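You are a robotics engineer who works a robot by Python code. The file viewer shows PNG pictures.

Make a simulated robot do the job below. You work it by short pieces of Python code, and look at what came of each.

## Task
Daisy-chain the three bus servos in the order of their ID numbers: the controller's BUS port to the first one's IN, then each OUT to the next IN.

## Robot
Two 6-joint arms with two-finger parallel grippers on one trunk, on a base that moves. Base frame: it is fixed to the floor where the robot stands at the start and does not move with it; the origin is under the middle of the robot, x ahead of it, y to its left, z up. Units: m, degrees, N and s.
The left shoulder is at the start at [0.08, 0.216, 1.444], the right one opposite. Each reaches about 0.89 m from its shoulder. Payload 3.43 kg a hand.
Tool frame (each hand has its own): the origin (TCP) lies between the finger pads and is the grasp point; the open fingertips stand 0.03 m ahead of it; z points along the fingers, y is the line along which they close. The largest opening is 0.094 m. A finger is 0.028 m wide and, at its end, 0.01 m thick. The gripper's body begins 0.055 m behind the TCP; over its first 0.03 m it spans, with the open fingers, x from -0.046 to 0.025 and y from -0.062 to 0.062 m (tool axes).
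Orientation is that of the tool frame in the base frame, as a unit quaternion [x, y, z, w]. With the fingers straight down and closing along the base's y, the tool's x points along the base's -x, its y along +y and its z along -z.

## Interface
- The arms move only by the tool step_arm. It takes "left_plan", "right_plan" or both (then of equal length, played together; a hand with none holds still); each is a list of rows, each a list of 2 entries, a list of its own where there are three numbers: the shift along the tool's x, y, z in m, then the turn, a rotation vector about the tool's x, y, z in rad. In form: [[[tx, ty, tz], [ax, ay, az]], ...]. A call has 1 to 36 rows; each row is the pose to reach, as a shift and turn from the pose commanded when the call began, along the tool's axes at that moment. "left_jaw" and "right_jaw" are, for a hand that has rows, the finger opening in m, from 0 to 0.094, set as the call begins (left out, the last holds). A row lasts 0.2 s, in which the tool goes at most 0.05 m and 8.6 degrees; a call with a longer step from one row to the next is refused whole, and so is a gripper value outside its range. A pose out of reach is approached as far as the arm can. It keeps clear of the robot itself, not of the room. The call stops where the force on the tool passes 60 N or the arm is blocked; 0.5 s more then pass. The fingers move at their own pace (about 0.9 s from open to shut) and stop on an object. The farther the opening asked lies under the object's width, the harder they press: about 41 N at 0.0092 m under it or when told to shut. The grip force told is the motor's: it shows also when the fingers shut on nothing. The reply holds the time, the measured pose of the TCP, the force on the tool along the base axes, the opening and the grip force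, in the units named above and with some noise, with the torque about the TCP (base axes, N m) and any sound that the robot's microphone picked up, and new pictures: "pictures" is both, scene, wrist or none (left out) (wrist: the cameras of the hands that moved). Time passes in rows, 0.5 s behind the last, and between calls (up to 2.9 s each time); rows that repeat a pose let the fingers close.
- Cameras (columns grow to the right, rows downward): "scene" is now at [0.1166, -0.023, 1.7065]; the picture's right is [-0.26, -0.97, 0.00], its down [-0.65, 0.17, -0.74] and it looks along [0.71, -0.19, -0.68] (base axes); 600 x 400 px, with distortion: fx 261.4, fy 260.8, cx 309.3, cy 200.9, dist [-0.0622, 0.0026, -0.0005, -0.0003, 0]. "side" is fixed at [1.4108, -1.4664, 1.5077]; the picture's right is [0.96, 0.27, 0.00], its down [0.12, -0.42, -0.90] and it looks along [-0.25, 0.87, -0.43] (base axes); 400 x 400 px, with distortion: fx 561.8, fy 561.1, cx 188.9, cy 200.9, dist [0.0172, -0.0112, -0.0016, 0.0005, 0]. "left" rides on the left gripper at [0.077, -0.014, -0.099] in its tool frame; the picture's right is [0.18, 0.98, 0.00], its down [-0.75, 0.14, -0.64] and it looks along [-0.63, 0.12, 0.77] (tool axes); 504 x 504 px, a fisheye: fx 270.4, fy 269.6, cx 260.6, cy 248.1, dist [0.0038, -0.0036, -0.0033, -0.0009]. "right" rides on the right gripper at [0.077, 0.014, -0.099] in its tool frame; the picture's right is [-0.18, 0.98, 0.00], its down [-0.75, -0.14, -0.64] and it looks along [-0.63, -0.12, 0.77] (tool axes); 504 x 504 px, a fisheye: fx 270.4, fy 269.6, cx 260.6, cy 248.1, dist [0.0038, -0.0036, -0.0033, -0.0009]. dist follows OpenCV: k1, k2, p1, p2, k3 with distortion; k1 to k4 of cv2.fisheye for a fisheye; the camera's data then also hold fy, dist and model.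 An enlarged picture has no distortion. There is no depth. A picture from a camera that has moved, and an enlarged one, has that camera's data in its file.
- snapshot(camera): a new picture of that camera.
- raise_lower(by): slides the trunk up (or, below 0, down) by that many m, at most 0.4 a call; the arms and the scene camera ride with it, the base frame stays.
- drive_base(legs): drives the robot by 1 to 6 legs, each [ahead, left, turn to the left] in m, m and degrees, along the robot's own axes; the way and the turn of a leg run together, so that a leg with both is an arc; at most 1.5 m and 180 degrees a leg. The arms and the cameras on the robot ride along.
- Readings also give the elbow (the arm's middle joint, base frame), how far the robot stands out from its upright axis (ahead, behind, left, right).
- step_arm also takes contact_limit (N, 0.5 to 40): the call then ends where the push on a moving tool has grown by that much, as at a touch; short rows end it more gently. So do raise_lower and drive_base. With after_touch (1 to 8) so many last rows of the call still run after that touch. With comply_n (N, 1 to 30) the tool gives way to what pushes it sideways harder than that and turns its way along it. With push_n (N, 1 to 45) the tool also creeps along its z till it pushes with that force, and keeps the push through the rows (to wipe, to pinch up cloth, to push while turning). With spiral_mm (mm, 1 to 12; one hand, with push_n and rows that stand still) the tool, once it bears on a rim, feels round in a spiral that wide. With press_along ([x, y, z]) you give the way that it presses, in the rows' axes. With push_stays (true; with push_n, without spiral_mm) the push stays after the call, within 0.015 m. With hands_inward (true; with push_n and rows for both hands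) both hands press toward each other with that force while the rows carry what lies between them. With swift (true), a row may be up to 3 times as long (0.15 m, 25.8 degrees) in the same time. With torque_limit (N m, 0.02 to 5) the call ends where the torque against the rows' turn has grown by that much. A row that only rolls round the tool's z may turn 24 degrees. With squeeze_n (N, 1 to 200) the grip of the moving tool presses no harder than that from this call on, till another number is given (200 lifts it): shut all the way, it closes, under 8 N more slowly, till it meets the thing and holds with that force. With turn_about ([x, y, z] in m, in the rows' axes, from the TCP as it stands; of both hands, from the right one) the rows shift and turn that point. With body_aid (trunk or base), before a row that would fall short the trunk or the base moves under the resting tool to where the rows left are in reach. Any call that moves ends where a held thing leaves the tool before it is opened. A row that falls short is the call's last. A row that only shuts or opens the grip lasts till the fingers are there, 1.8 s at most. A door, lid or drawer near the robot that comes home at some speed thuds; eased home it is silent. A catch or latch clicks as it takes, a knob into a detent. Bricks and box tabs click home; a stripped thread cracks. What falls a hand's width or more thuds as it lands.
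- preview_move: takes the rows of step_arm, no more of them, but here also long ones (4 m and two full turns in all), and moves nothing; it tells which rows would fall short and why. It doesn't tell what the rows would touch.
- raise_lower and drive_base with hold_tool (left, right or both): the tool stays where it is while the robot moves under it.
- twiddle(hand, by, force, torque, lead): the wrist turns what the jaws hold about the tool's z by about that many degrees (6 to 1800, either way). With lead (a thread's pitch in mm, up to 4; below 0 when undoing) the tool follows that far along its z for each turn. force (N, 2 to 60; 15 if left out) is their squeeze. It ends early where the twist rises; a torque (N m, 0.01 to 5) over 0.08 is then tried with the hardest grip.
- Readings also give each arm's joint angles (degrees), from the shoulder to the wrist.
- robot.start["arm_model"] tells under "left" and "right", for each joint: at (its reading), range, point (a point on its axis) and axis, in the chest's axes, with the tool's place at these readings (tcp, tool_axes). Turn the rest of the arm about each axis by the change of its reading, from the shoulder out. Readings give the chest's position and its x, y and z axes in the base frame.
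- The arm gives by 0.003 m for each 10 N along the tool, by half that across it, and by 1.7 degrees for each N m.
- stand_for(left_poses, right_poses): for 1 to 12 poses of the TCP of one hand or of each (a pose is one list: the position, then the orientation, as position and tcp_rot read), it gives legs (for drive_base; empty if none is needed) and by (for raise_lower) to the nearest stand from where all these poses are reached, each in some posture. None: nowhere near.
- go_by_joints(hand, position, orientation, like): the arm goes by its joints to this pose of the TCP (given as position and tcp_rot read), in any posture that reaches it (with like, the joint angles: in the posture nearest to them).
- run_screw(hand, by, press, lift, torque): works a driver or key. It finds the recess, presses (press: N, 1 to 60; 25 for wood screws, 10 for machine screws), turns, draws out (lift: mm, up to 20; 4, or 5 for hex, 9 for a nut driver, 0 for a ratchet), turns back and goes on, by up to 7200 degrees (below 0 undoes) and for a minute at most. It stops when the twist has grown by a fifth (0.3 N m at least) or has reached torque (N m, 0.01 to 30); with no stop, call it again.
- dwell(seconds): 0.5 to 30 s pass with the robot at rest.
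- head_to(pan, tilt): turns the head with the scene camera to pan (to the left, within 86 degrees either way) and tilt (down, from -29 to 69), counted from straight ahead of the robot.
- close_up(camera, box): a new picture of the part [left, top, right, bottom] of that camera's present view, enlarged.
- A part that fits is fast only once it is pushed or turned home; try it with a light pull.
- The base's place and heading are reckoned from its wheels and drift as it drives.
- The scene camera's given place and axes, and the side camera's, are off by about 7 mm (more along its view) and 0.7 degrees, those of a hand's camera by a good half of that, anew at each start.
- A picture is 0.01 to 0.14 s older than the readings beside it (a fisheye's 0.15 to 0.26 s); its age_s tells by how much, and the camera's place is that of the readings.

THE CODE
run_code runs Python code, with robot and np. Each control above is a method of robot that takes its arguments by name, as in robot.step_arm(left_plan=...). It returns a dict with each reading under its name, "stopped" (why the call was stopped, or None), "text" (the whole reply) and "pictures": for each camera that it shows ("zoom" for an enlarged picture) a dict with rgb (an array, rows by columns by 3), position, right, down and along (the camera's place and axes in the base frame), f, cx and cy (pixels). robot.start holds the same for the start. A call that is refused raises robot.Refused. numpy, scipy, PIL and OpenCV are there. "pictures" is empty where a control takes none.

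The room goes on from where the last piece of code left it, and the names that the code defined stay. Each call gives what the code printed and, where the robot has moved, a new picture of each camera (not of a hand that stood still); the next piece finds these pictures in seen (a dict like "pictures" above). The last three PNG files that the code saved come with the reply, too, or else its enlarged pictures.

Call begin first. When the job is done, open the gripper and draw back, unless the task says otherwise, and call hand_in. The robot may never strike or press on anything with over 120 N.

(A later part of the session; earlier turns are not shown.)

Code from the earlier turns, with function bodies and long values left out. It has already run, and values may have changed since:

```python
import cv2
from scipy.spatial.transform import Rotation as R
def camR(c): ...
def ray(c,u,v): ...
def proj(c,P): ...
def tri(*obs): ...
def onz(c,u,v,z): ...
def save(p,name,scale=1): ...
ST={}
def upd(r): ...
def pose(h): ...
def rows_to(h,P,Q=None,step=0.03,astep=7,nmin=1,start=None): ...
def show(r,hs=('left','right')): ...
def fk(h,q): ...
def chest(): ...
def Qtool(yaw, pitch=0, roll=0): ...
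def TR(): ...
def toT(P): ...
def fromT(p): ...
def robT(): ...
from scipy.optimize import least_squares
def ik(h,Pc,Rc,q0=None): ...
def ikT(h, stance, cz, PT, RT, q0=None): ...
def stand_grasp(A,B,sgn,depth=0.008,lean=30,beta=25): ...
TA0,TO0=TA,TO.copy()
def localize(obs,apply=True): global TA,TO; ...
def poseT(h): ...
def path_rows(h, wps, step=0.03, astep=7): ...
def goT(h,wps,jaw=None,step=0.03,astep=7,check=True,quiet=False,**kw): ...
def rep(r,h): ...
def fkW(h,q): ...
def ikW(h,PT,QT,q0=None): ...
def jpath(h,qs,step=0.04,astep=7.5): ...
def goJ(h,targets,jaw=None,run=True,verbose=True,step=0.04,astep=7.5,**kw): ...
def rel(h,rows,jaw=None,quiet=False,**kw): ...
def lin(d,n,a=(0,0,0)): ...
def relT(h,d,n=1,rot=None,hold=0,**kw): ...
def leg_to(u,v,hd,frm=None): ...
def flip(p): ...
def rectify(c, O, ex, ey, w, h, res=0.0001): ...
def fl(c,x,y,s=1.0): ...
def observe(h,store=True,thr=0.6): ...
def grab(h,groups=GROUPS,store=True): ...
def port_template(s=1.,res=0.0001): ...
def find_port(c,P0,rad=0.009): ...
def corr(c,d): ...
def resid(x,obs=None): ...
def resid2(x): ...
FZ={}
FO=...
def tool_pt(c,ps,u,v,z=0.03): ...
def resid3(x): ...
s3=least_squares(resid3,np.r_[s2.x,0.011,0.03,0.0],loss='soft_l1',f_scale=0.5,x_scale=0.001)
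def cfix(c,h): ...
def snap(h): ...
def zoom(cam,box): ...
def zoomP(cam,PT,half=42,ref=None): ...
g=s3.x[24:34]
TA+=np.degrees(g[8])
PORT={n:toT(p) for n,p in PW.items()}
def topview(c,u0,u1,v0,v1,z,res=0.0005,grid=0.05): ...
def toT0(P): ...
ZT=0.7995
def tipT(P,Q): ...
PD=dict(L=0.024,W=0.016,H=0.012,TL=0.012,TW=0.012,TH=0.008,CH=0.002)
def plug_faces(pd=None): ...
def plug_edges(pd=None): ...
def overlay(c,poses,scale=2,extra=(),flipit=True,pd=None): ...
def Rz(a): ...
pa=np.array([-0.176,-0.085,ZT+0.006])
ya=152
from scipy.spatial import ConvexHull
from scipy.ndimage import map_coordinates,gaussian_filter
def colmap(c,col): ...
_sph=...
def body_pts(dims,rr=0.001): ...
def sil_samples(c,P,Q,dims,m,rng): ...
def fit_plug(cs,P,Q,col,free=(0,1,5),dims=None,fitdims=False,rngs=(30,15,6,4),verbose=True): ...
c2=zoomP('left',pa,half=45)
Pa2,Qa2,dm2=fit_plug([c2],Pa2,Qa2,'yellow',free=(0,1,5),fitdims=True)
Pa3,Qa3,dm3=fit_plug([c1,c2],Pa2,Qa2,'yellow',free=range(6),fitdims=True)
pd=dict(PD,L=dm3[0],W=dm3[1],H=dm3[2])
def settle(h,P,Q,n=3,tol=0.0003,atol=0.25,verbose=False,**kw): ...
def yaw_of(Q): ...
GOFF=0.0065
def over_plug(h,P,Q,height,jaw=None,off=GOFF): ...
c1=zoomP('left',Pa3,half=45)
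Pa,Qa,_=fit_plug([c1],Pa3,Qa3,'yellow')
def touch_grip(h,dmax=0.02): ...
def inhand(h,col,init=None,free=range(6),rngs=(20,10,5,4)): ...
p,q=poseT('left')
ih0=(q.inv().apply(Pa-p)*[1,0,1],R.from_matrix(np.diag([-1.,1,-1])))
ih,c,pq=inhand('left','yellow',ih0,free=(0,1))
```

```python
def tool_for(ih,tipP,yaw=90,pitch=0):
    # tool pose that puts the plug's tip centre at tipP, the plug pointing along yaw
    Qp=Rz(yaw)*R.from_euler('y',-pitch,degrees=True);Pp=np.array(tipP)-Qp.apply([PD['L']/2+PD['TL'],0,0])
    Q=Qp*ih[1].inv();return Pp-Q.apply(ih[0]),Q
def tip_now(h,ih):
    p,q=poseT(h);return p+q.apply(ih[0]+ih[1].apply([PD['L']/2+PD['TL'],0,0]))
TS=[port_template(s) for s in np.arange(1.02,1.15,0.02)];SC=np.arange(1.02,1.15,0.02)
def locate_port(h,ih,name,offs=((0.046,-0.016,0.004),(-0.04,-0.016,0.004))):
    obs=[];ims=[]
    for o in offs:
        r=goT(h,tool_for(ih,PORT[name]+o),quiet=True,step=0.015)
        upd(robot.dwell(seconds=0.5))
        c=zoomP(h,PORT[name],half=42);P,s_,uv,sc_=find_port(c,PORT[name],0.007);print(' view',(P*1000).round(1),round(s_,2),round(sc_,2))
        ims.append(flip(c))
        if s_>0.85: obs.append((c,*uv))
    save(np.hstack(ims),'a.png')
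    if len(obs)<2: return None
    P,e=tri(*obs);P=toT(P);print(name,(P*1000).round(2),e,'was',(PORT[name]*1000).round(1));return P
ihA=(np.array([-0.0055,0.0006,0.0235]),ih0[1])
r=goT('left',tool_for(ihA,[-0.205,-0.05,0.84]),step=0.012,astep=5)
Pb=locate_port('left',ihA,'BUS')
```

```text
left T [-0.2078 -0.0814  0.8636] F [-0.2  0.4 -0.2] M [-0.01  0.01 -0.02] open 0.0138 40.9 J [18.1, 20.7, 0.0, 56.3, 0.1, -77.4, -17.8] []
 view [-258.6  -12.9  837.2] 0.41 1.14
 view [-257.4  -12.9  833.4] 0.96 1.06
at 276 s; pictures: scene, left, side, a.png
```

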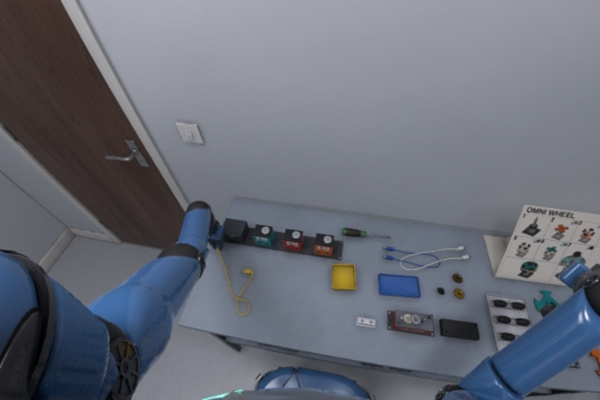

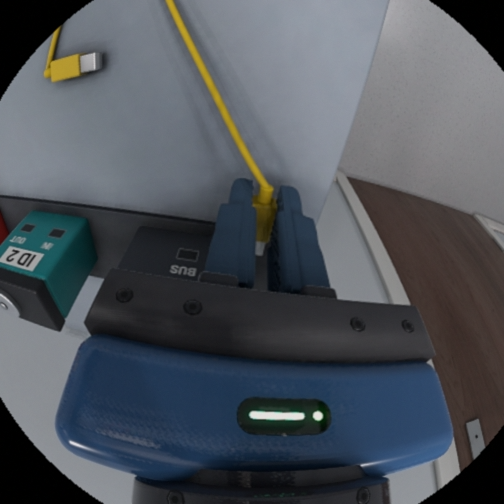

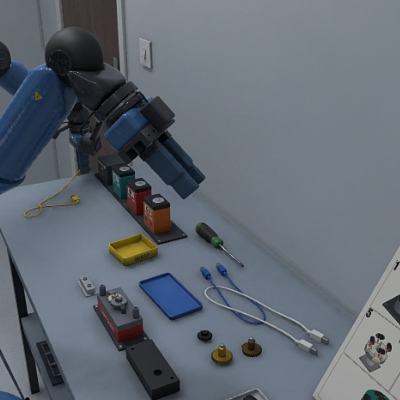

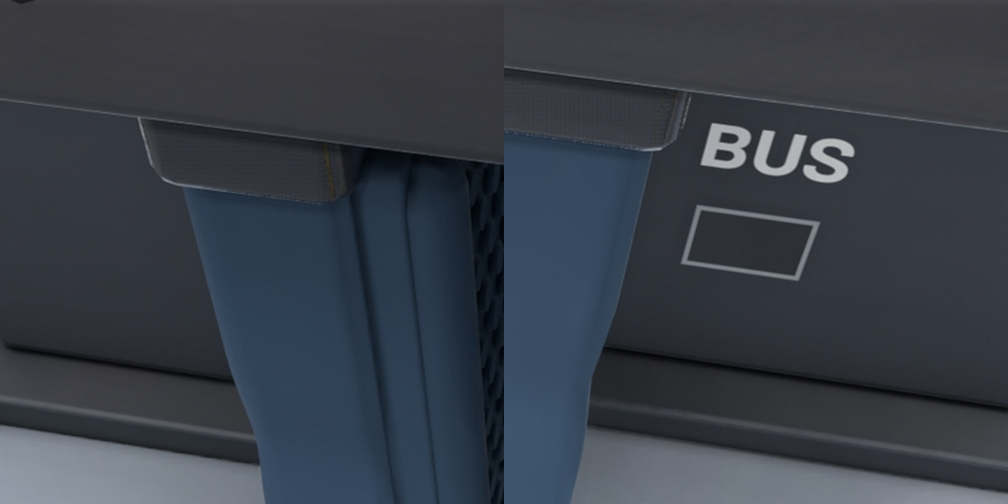

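```python
OFFS=dict(left=((-0.04,-0.016,0.004),(0.066,-0.016,0.004)),right=((0.04,-0.016,0.004),(-0.066,-0.016,0.004)))
Pb=locate_port('left',ihA,'BUS',OFFS['left'])
def port_rect(P,w=0.0142,h=0.0105):
    c=[P+np.array([a*w/2,0,b*h/2]) for a,b in[(-1,-1),(1,-1),(1,1),(-1,1)]];return [(c[i],c[(i+1)%4]) for i in range(4)]
def look(h,ih,Pp,name='b.png',side=True):
    upd(robot.dwell(seconds=0.5));p,q=poseT(h);pl=(p+q.apply(ih[0]),q*ih[1])
    c=zoomP(h,tip_now(h,ih),half=42);a=overlay(c,[pl],extra=port_rect(Pp),scale=1.8);b=overlay(c,[],scale=1.8)
    save(np.hstack([a,b]),name);print('tip-port',((tip_now(h,ih)-Pp)*1000).round(2),'plug ypr',pl[1].as_euler('ZYX',degrees=True).round(2));return c
if Pb is not None:
    T=tool_for(ihA,Pb+[0,-0.012,0]);r=goT('left',T,step=0.012)
    T=tool_for(ihA,Pb+[0,-0.005,0]);settle('left',*T,n=4,verbose=True)
    c=look('left',ihA,Pb)
    save(zoom('side',[65,135,131,201]),'c.png',2)
```

```text
view [-256.8  -12.9  831.2] 0.97 1.08
 view [-257.9  -12.9  828.7] 0.97 1.08
BUS [-256.9   -13.9   830.96] [0.0009, 0.0009] was [-257.6  -12.9  831.9]
left T [-0.2553 -0.0575  0.8525] F [ 0.   0.6 -1.3] M [-0.01  0.   -0.05] open 0.0138 41.1 J [22.5, 31.3, 0.0, 36.9, -0.3, -68.1, -22.5] []
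settle err mm [-0.22  0.1   1.76] deg [-0.11  0.04 -0.3 ]
tip-port [ 0.08 -5.06 -1.71] plug ypr [90.3  -0.11 -0.04]
at 284 s; pictures: scene, left, side, a.png, b.png, c.png
```

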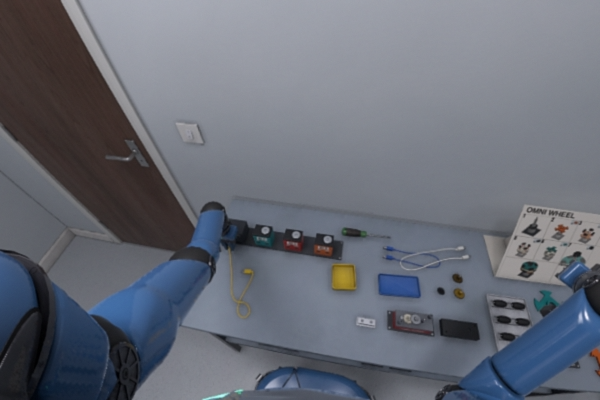

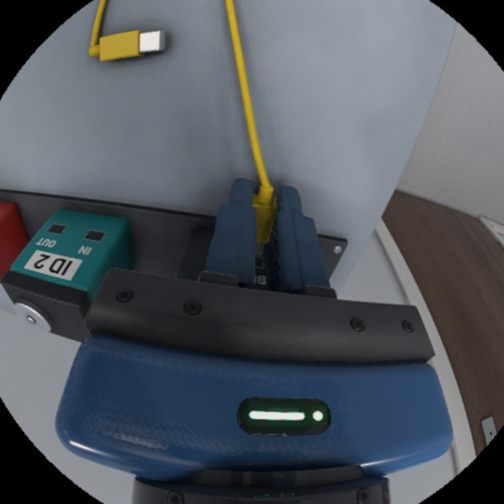

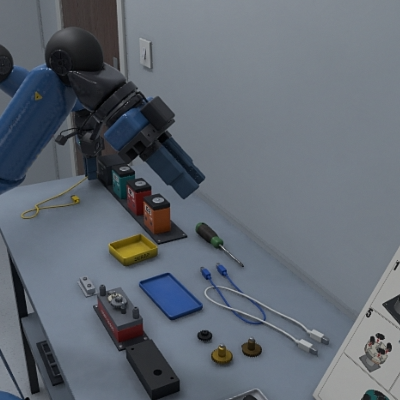

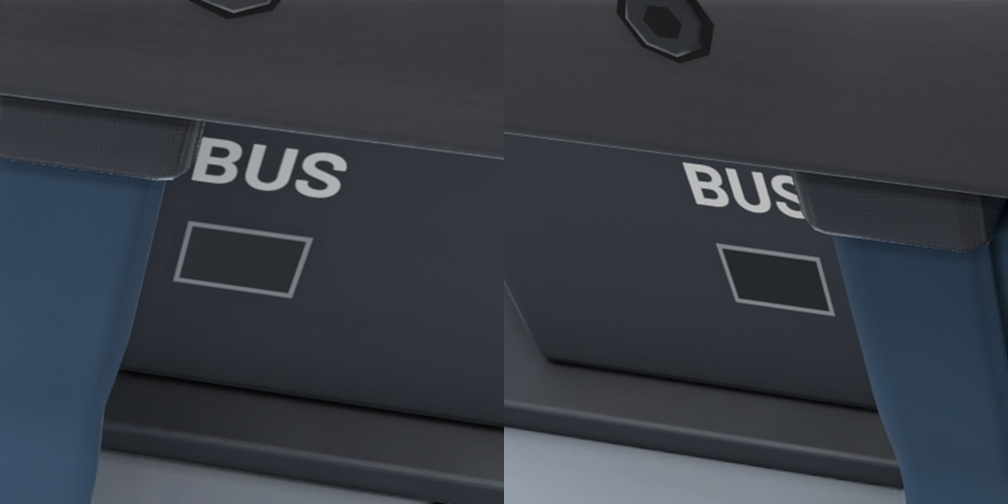

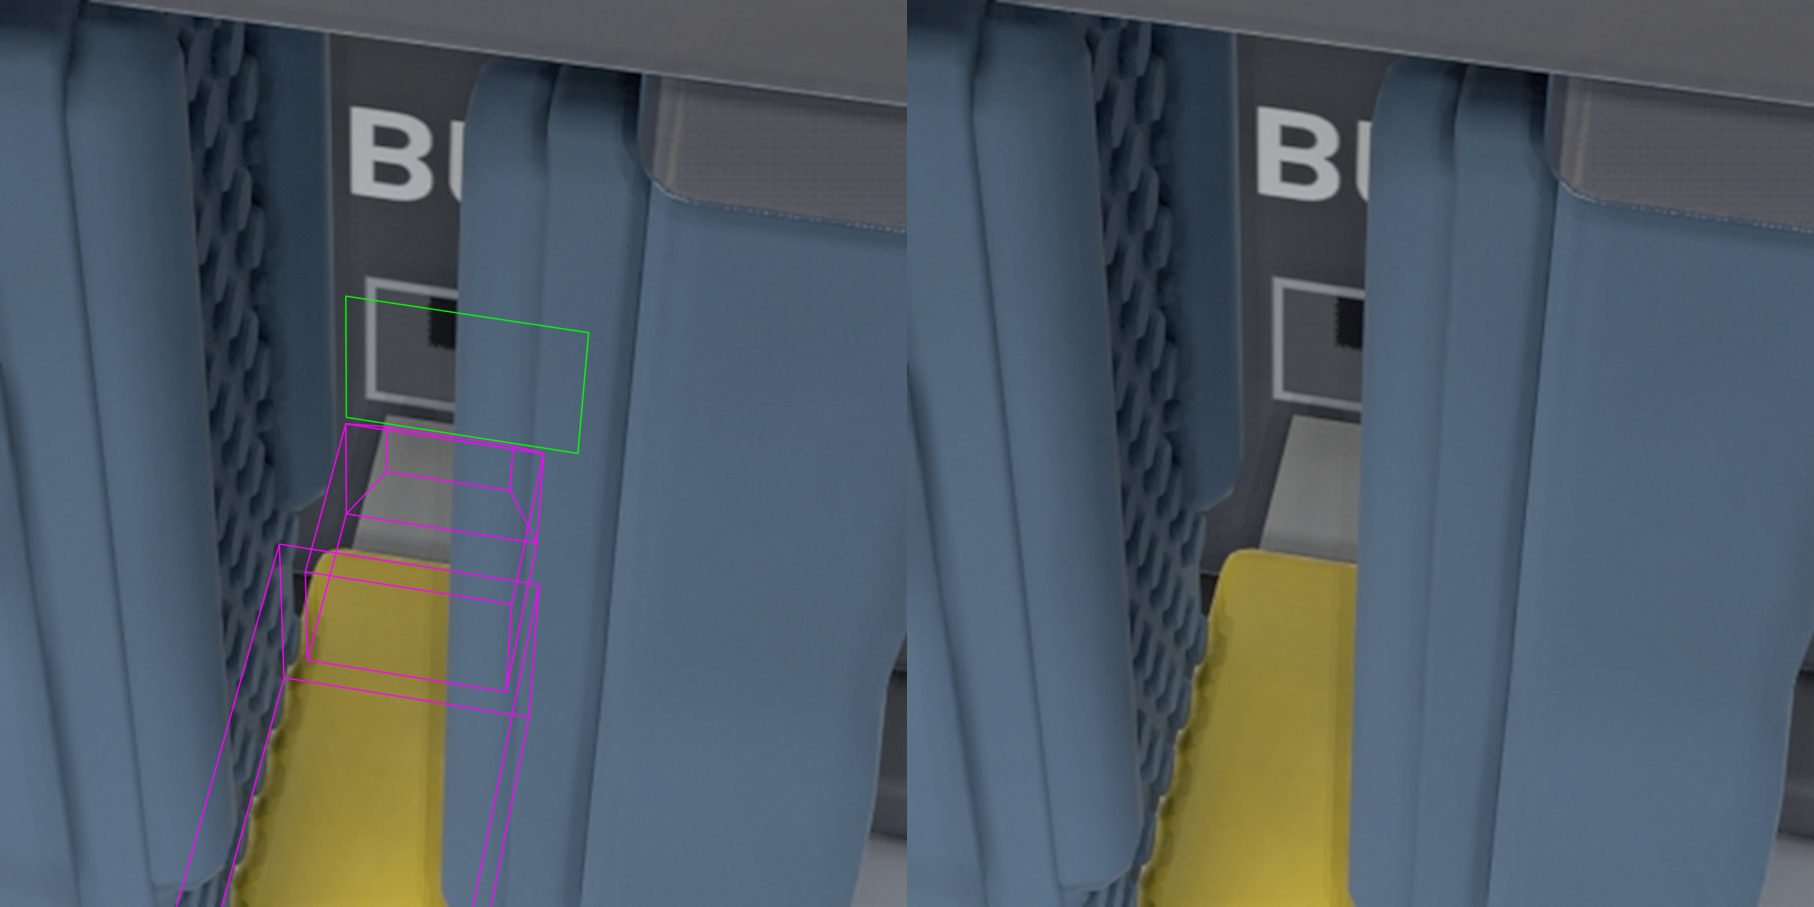

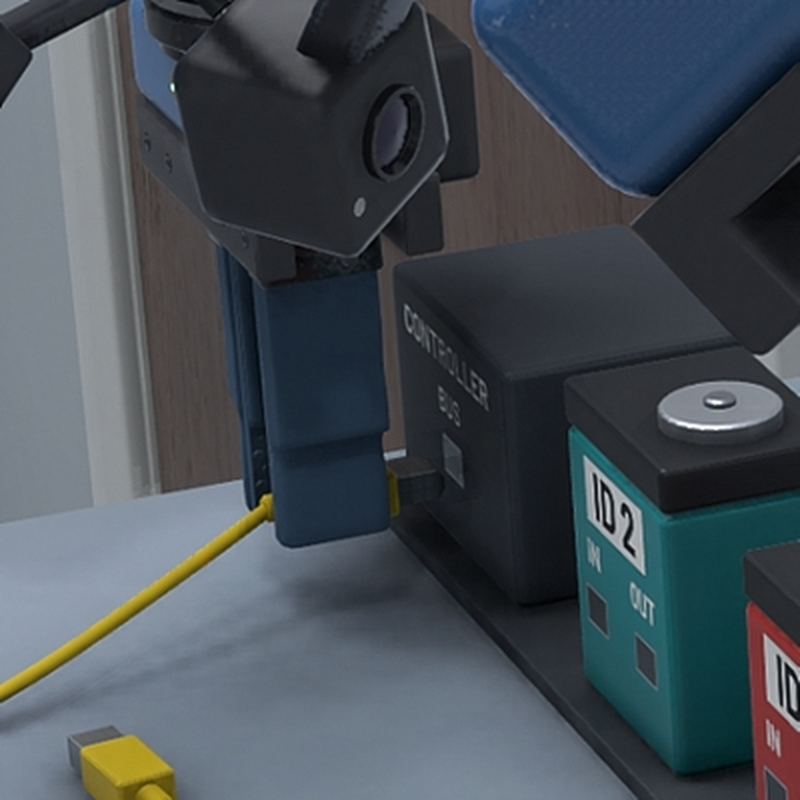

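```python
log=[]
def port_corner_shift(c,ref,box):
    x0,y0,x1,y1=box;T=cv2.cvtColor(ref['rgb'],cv2.COLOR_RGB2GRAY)[y0:y1,x0:x1];g=cv2.cvtColor(c['rgb'],cv2.COLOR_RGB2GRAY)
    m=cv2.matchTemplate(g,T,cv2.TM_CCOEFF_NORMED);_,s_,_,(x,y)=cv2.minMaxLoc(m);return x-x0,y-y0,round(s_,2)
BOX=[218,213,302,297]
for d in([0,0,0],[0,0,0],[0,0,0.001],[0,0,0.001],[0,0,-0.001],[0,0,-0.001],[0,-0.004,0],[0,0.004,0],[0,0,0]):
    r=relT('left',d,1,hold=2,quiet=True);p,q=poseT('left');c=zoom('left',BOX)
    if not log: ref=c
    fkp=toT(fkW('left',r['left_joint angles'])[0])
    print(d,'tcp',(p*1000).round(1),'cam',(toT(c['position'])*1000).round(1),'cam in tool',(q.inv().apply(toT(c['position'])-p)*1000).round(1),'fk',(fkp*1000).round(1),'B shift',port_corner_shift(c,ref,(258,375,312,440)))
    log.append(c)
save(np.hstack([log[0]['rgb'],log[-1]['rgb']]),'a.png')
```

```text
[0, 0, 0] tcp [-256.   -49.8  852.6] cam [-239.8 -127.2  954.9] cam in tool [  77.3  -15.9 -102.4] fk [-256.2  -49.7  854. ] B shift (0, 0, 1.0)
[0, 0, 0] tcp [-256.   -49.7  852.6] cam [-239.8 -127.2  955. ] cam in tool [  77.5  -15.9 -102.5] fk [-256.2  -49.7  854. ] B shift (0, 0, 0.99)
[0, 0, 0.001] tcp [-255.3  -51.1  853.6] cam [-241.  -129.4  954.9] cam in tool [  78.2  -14.  -101.4] fk [-255.6  -51.   854.3] B shift (0, 5, 0.99)
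[0, 0, 0.001] tcp [-254.5  -51.2  856.3] cam [-240.7 -127.6  956.6] cam in tool [  76.3  -13.5 -100.4] fk [-255.8  -50.5  856. ] B shift (0, -14, 0.99)
[0, 0, -0.001] tcp [-254.5  -50.6  853.6] cam [-240.6 -129.5  957.1] cam in tool [  78.8  -13.6 -103.7] fk [-255.8  -50.9  854.2] B shift (1, 1, 1.0)
[0, 0, -0.001] tcp [-255.4  -50.   854.4] cam [-241.  -127.   954.5] cam in tool [  76.9  -14.1 -100.2] fk [-255.6  -51.2  853.2] B shift (0, 0, 0.99)
[0, -0.004, 0] tcp [-256.3  -55.4  853. ] cam [-240.7 -131.8  954.5] cam in tool [  76.3  -15.2 -101.6] fk [-256.2  -54.5  853.4] B shift (-10, 29, 0.97)
[0, 0.004, 0] tcp [-254.   -50.5  853.8] cam [-240.9 -127.9  955.2] cam in tool [  77.3  -12.8 -101.5] fk [-256.1  -49.9  854. ] B shift (1, 8, 0.99)
[0, 0, 0] tcp [-253.9  -50.8  853.6] cam [-240.8 -128.2  955.1] cam in tool [  77.3  -12.8 -101.6] fk [-255.7  -51.   853.1] B shift (1, 2, 1.0)
at 291 s; pictures: scene, side, a.png
```

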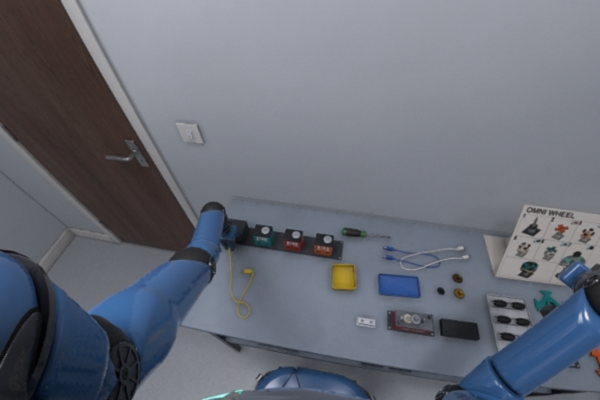

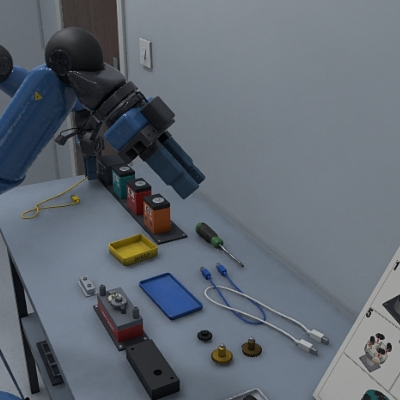

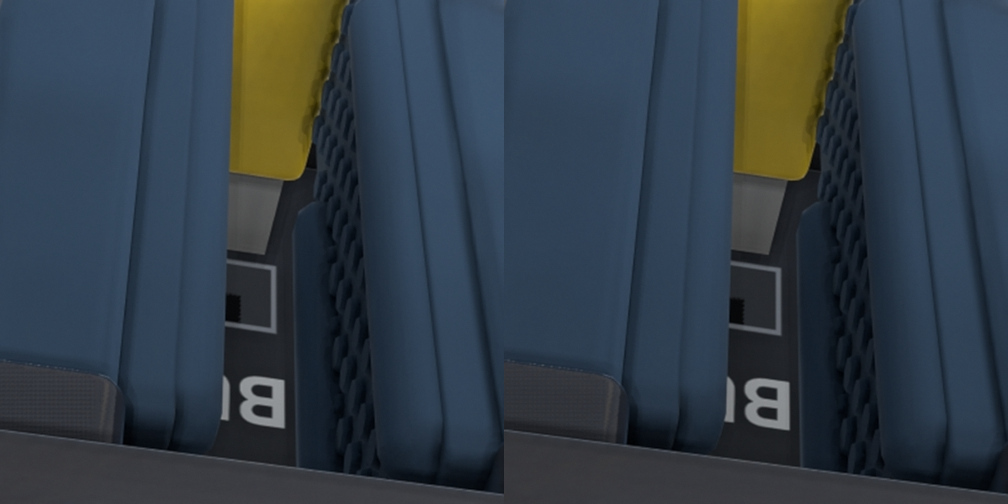

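```python
NOM={}
for h,sg in(('left',-1),('right',1)):
    a=np.radians(10.66)*sg;e=np.radians(39.96)
    rt=np.array([-np.sin(a),np.cos(a),0]);rad=np.array([np.cos(a),np.sin(a),0])
    al=-rad*np.sin(e)+np.array([0,0,1])*np.cos(e);dn=np.cross(al,rt)
    NOM[h]=(np.array([0.077,sg*0.0143,-0.099]),np.array([rt,dn,al]))
    for j in(0.094,0.02):
        z,(p,q),op=FZ[h,j];print(h,np.degrees(R.from_matrix((camR(z)@q.as_matrix())@NOM[h][1].T).as_rotvec()).round(2),(q.inv().apply(z['position']-p)*1000).round(1))
def nomcam(z,h,p=np.zeros(3),q=R.identity()):
    o=dict(z);o['position']=p+q.apply(NOM[h][0]);o['right'],o['down'],o['along']=q.apply(NOM[h][1]);return o
def resid3(x):
    out=[resid2(x[:-3])*0.5];D=dict(left=x[:6],right=x[6:12]);hw,zt,dy=x[-3:]
    for h,j,u,v,sx,sy in FO:
        z,_,op=FZ[h,j];X=np.array([sx*hw,sy*(op/2+dy),zt]);o,d=ray(corr(nomcam(z,h),D[h]),(u+.5)/1.8-.5,(v+.5)/1.8-.5)
        out.append(((X-o)-d*((X-o)@d))*1000*3)
    out.append([(zt-0.03)*1500]);return np.concatenate(out)
TAkeep=TA;TA-=np.degrees(g[8])
s4=least_squares(resid3,s3.x,loss='soft_l1',f_scale=0.5,x_scale=0.001);x=s4.x
print(resid3(x)[-31:-1].reshape(-1,3)/3);TA=TAkeep
for i,n in enumerate(['camL','camR','armL','armR']): print(n,x[6*i:6*i+3]*1000,np.degrees(x[6*i+3:6*i+6]))
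print(x[24:]*1000)
```

```text
left [ 0.09 -0.03 -0.09] [ 77.3 -14.8 -99.5]
left [ 0.08 -0.03 -0.08] [ 77.4 -14.8 -99.4]
right [0.18 0.14 0.07] [ 76.4  12.3 -99.4]
right [0.15 0.14 0.08] [ 76.3  12.2 -99.5]
[[-0.1    -0.0384 -0.0582]
 [ 0.0568 -0.0599  0.0562]
 [-0.0612  0.0511 -0.0667]
 [-0.0676  0.2108 -0.0386]
 [ 0.2486 -0.163   0.1534]
 [ 0.0065 -0.0153 -0.0037]
 [ 0.0616  0.0379  0.0604]
 [-0.1429  0.1184 -0.1052]
 [ 0.4208 -0.2159  0.1721]
 [-0.168   0.02   -0.0816]]
camL [-0.2943  1.0347 -2.2231] [0.4416 0.2497 0.4338]
camR [-4.6598  0.4531  3.911 ] [ 0.7362 -0.8195 -0.3933]
armL [ 0.0707 -0.092  -0.9547] [ 0.0017 -0.0476 -0.2566]
armR [-0.0608  0.0914  0.9555] [0.0008 0.602  0.2571]
[-256.6446 -148.9243 -115.0923  -29.0968    4.9137   90.6359  124.7177  -13.0423   -5.4325  832.3591   13.6388   30.0952    0.8269]
at 291 s; pictures: none, as the robot has not moved
```

```python
DC=dict(left=s4.x[:6].copy(),right=s4.x[6:12].copy())
def fuse(z,h):
    if h not in NOM: return z
    p,q=pose(h);qc=R.from_matrix(camR(z).T@NOM[h][1]);qf=R.from_quat([q.as_quat(),qc.as_quat()]).mean()
    pc=np.array(z['position'])-qf.apply(NOM[h][0]);pf=(p+pc)/2
    if np.linalg.norm(p-pc)>0.006: print('stale reading?',p-pc);pf=pc;qf=qc
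    o=corr(nomcam(z,h,pf,qf),DC[h]);o['tool']=(toT(pf),TR().inv()*qf);return o
def snap(h): return fuse(robot.snapshot(camera=h)['pictures'][h],h)
def zoom(cam,box): return fuse(robot.close_up(camera=cam,box=[int(b) for b in box])['pictures']['zoom'],cam)
IH_R=R.from_matrix(np.diag([-1.,1,-1]))
TIPX=PD['L']/2+PD['TL']
def zbox(h): return [218,203,302,287] if h=='left' else [220,200,304,284]
def on_plane(c,u,v,P0,n):
    o,d=ray(c,u,v);o=toT(o);d=TR().inv().apply(d);return o+d*((np.array(P0)-o)@n)/(d@n)
def inhand(h,col,ih,free=(0,1),c=None):
    c=c or zoom(h,zbox(h));p,q=c['tool']
    P,Q,_=fit_plug([c],p+q.apply(ih[0]),q*ih[1],col,free=free,rngs=(25,10,5,4),verbose=False)
    ih=(q.inv().apply(P-p),q.inv()*Q);print('in tool',(ih[0]*1000).round(2),np.degrees((IH_R.inv()*ih[1]).as_rotvec()).round(2));return ih
def look(h,ih,Pp,name='b.png',sbox=None):
    upd(robot.dwell(seconds=0.5));c=zoom(h,zbox(h));p,q=c['tool'];pl=(p+q.apply(ih[0]),q*ih[1])
    a=overlay(c,[pl],extra=port_rect(Pp),scale=1.8)
    tp=pl[0]+pl[1].apply([TIPX,0,0])
    cs=robot.snapshot(camera='side')['pictures']['side'];u,v=proj(cs,TR0.apply(Pp+SOFF)+TO0)[0]
    sz=zoom('side',[u-33,v-33,u+33,v+33]);b=cv2.resize(sz['rgb'][100:300,100:300],(907,907),interpolation=cv2.INTER_CUBIC);b=(255*(b/255.)**0.7).astype(np.uint8)
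    save(np.hstack([a,b]),name);print('tip-port',((tp-Pp)*1000).round(2),'plug ypr',pl[1].as_euler('ZYX',degrees=True).round(2));return c,sz
TR0=R.from_euler('z',TA0,degrees=True);SOFF=np.array([0,-0.012,-0.007])
upd(robot.dwell(seconds=0.5))
ihA=inhand('left','yellow',(np.array([-0.0055,0,0.0235]),IH_R))
c,sz=look('left',ihA,Pb)
```

```text
in tool [-6.04 -0.17 23.5 ] [0. 0. 0.]
tip-port [ 2.39 -5.88 -0.8 ] plug ypr [90.31 -0.07 -0.1 ]
at 292 s; pictures: scene, side, b.png
```

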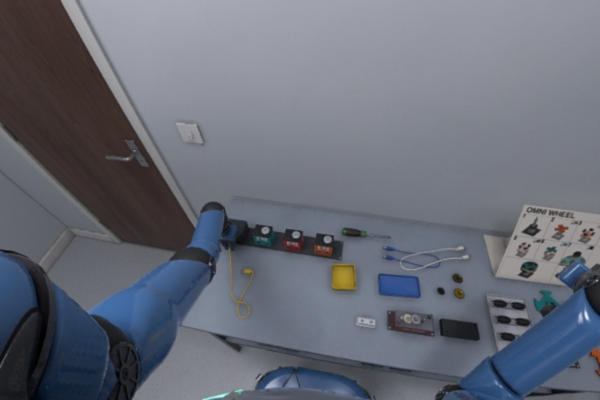

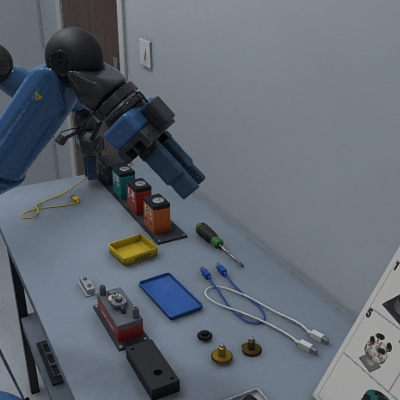

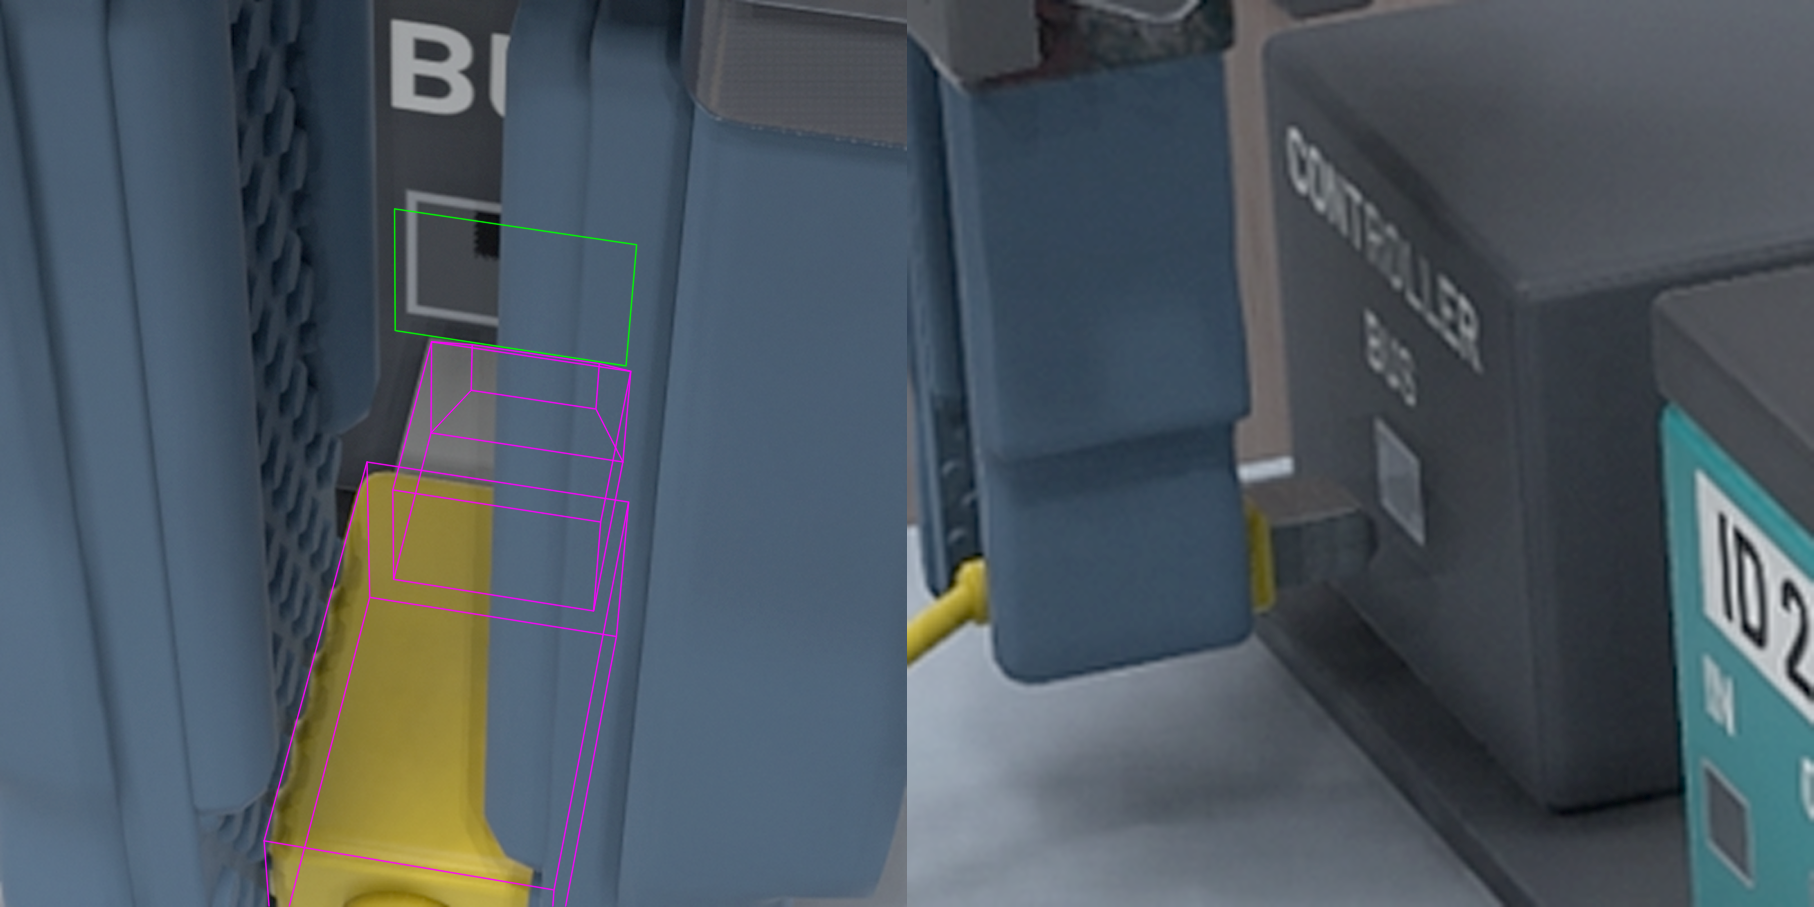

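```python
def side_px(sz,P): return (proj(sz,TR0.apply(np.atleast_2d(P)+SOFF)+TO0)-100+.5)*907/200-.5+[907,0]
def solve_rel(c,sz,ih,P0,hand_pts,side_port=None,side_plug=(),vsig=0.001):
    p,q=c['tool'];Pp,Qp=p+q.apply(ih[0]),q*ih[1]
    def f(x):
        P=P0+x[:3];o=[]
        for (a,b),(u,v) in hand_pts:
            _,uu,vv=fl(c,u,v,1.8);o+=list((proj(c,fromT(P+[a*0.0071,0,b*0.00525]))[0]-[uu,vv])/1.5)
        if side_port is not None:
            o+=list((side_px(sz,P)[0]+x[3:5]*1e4-side_port)/3)
            for X,uv in side_plug: o+=list((side_px(sz,Pp+Qp.apply(X))[0]+x[3:5]*1e4-uv)/4)
        return np.r_[o,x[1]/vsig,x[3:5]]
    so=least_squares(f,np.zeros(5),x_scale=0.001);P=P0+so.x[:3];e=Pp+Qp.apply([TIPX,0,0])-P
    print('port',(P*1000).round(2),'tip-port',(e*1000).round(2),'res',so.fun.round(1));return P,e
Xtip=[TIPX-0.002,-0.0057,0.004];Xbt=[0.0117,-0.0071,0.0057];Xbb=[0.0117,-0.0071,-0.0057]
P_,e=solve_rel(c,sz,ihA,Pb,[((-1,1),(407,190)),((-1,-1),(406,314))])
P_,e=solve_rel(c,sz,ihA,Pb,[((-1,1),(407,190)),((-1,-1),(406,314))],(1399.5,481),[(Xtip,(1358,510)),(Xbt,(1268,516)),(Xbb,(1273,608))],vsig=0.003)
r=relT('left',[-e[0],-e[1]-0.002,-e[2]],3,hold=2)
c,sz=look('left',ihA,P_)
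```

```text
port [-256.17  -13.93  832.65] tip-port [ 1.65 -5.84 -2.48] res [ 0.2 -0.1 -0.2  0.1 -0.   0.   0. ]
port [-256.05  -14.53  833.29] tip-port [ 1.53 -5.25 -3.13] res [ 0.2  0.1 -0.2  0.  -0.1  0.2  0.3 -0.6 -0.3  0.1  0.2  0.2 -0.2  0.   0. ]
left T [-0.2566 -0.0469  0.8564] F [-0.4 -0.5  0.7] M [ 0.01 -0.03 -0.02] open 0.0138 41.0 J [22.3, 34.5, 0.0, 31.9, 0.1, -66.3, -22.0] []
tip-port [-0.81 -1.52 -0.25] plug ypr [90.33 -0.09 -0.08]
at 293 s; pictures: scene, left, side, b.png
```

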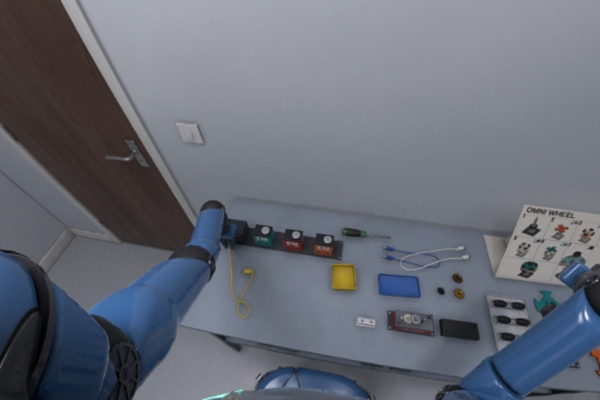

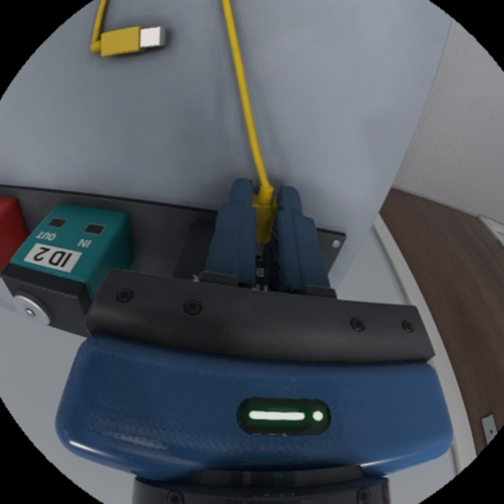

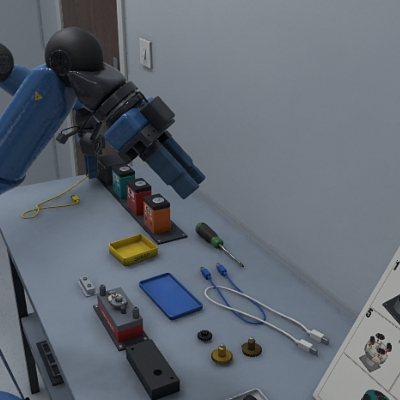

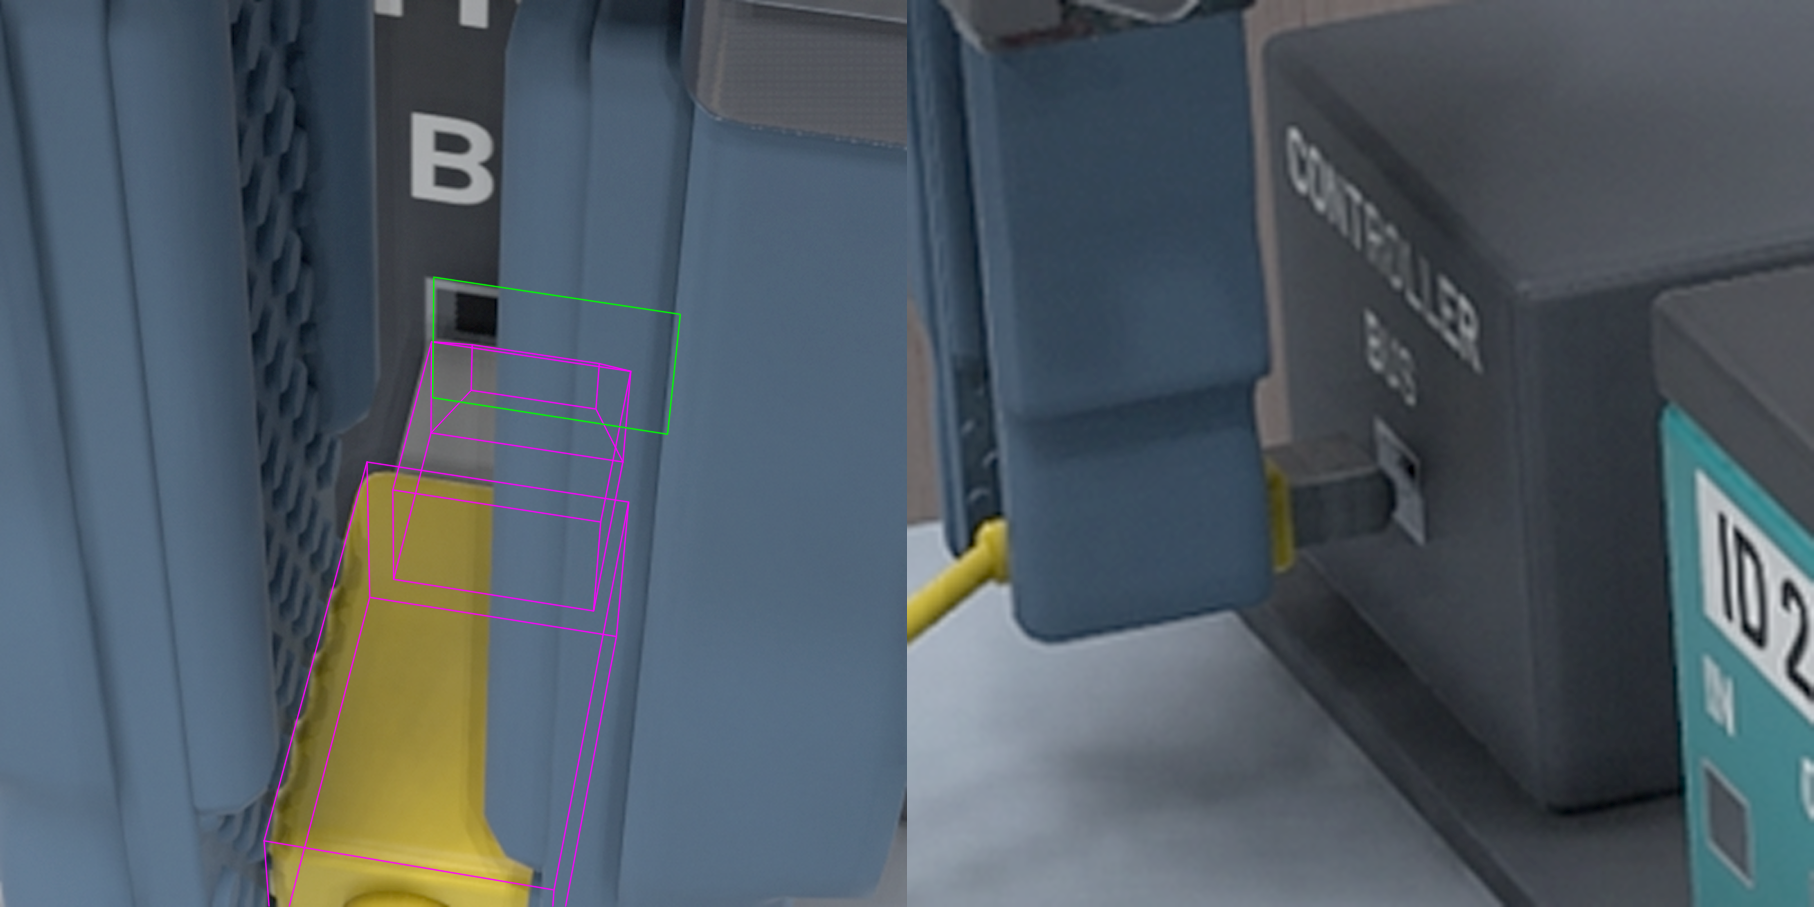

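```python
r=relT('left',[0.0002,0.008,0],10,hold=2,contact_limit=6);print([l for l in r['text'].split('\n') if not any(l.startswith(k) for k in('left_','right_','trunk','robot','stands','chest','head','t:'))])
c,sz=look('left',ihA,P_)
```

```text
left T [-0.257  -0.0399  0.8561] F [-1.2 -3.7 -1.8] M [-0.14  0.02  0.04] open 0.0138 41.5 J [21.9, 38.1, 0.0, 24.9, 0.0, -63.3, -21.5] []
["left joints allow a turn about the tool's z of: [150.0, -190.0]", 'stops so far: 1']
tip-port [-1.25  5.39 -0.89] plug ypr [90.45  0.28 -0.09]
at 296 s; pictures: scene, left, side, b.png
```

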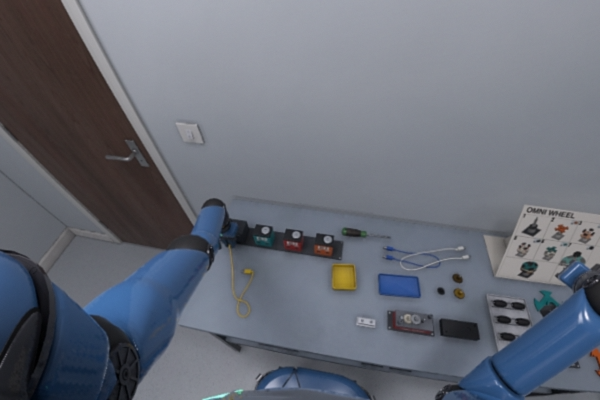

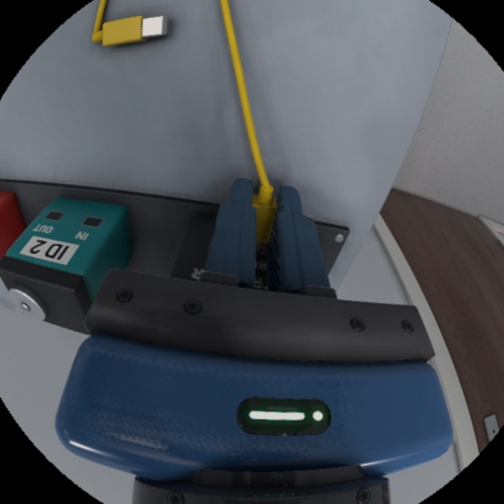

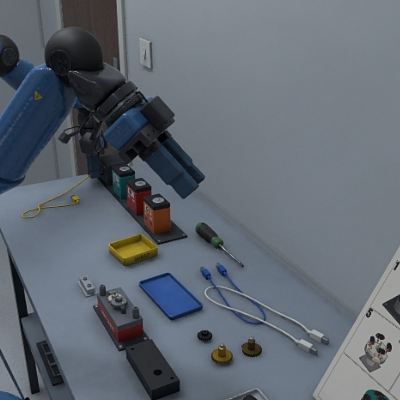

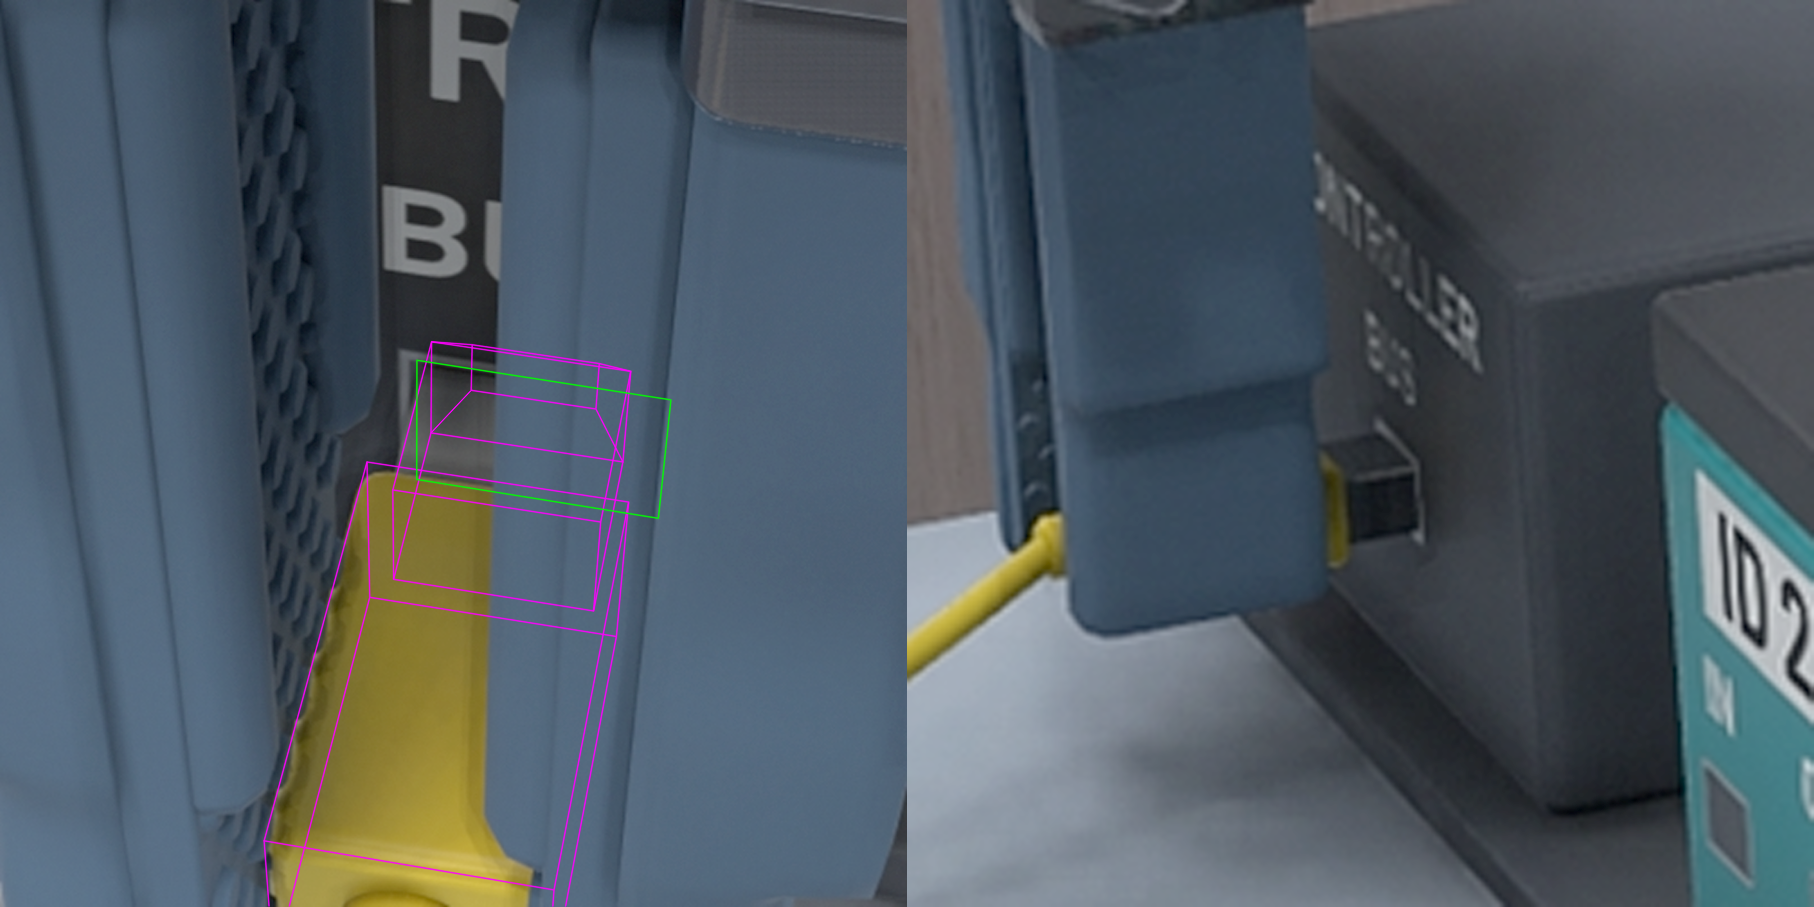

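```python
def extra(r): return [l for l in r['text'].split('\n') if not any(l.startswith(k) for k in('left_','right_','left j','right j','trunk','robot','stands','chest','head','t:','stops so','at '))]
def push_in(h,n,step=0.0015,fmax=16):
    for i in range(n):
        F=TR().inv().apply(ST[h+'_ft_force']);lat=np.array([F[0]*0.00010 if abs(F[0])>0.8 else 0,0,F[2]*0.00018 if abs(F[2])>0.8 else 0]).clip(-0.0006,0.0006)
        r=relT(h,lat+[0,step,0],2,hold=3,quiet=True);F=TR().inv().apply(r[h+'_ft_force'])
        print((poseT(h)[0]*1000).round(1),'F',F.round(1),'M',TR().inv().apply(r[h+'_ft_torque']).round(2),extra(r))
        if F[1]<-fmax or r['stopped']: break
    return r
r=push_in('left',8)
c,sz=look('left',ihA,P_)
```

```text
[-255.4  -39.1  855.4] F [ 0.  -2.5 -0.3] M [-0.06  0.02  0.02] []
[-256.9  -38.3  855.8] F [ 0.1 -4.   0.8] M [-0.03  0.03 -0.04] []
[-257.4  -37.5  856.2] F [ 0.2 -5.4  2.1] M [-0.08  0.01 -0.02] []
[-257.3  -37.1  856.3] F [-1.3 -6.5 -1.5] M [-0.21  0.04  0.03] []
[-257.4  -37.2  855.8] F [-1.7 -5.1 -0.2] M [-0.18  0.04  0.03] []
[-257.4  -37.1  855.9] F [-2.1 -5.1 -2.7] M [-0.27  0.06  0.05] ['left hand out of reach, approached as far as the arm can: row 2 (row 2: the arm is stretched; short by 0.004 m and 0.0 degrees)']
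[-257.4  -37.1  856. ] F [-1.8 -5.4 -4.8] M [-0.28  0.06  0.05] []
[-257.4  -37.   856. ] F [-3.5 -5.3 -4.2] M [-0.24  0.1   0.08] []
tip-port [-1.16  8.1  -1.05] plug ypr [90.53  0.66 -0.06]
at 307 s; pictures: scene, left, side, b.png
```

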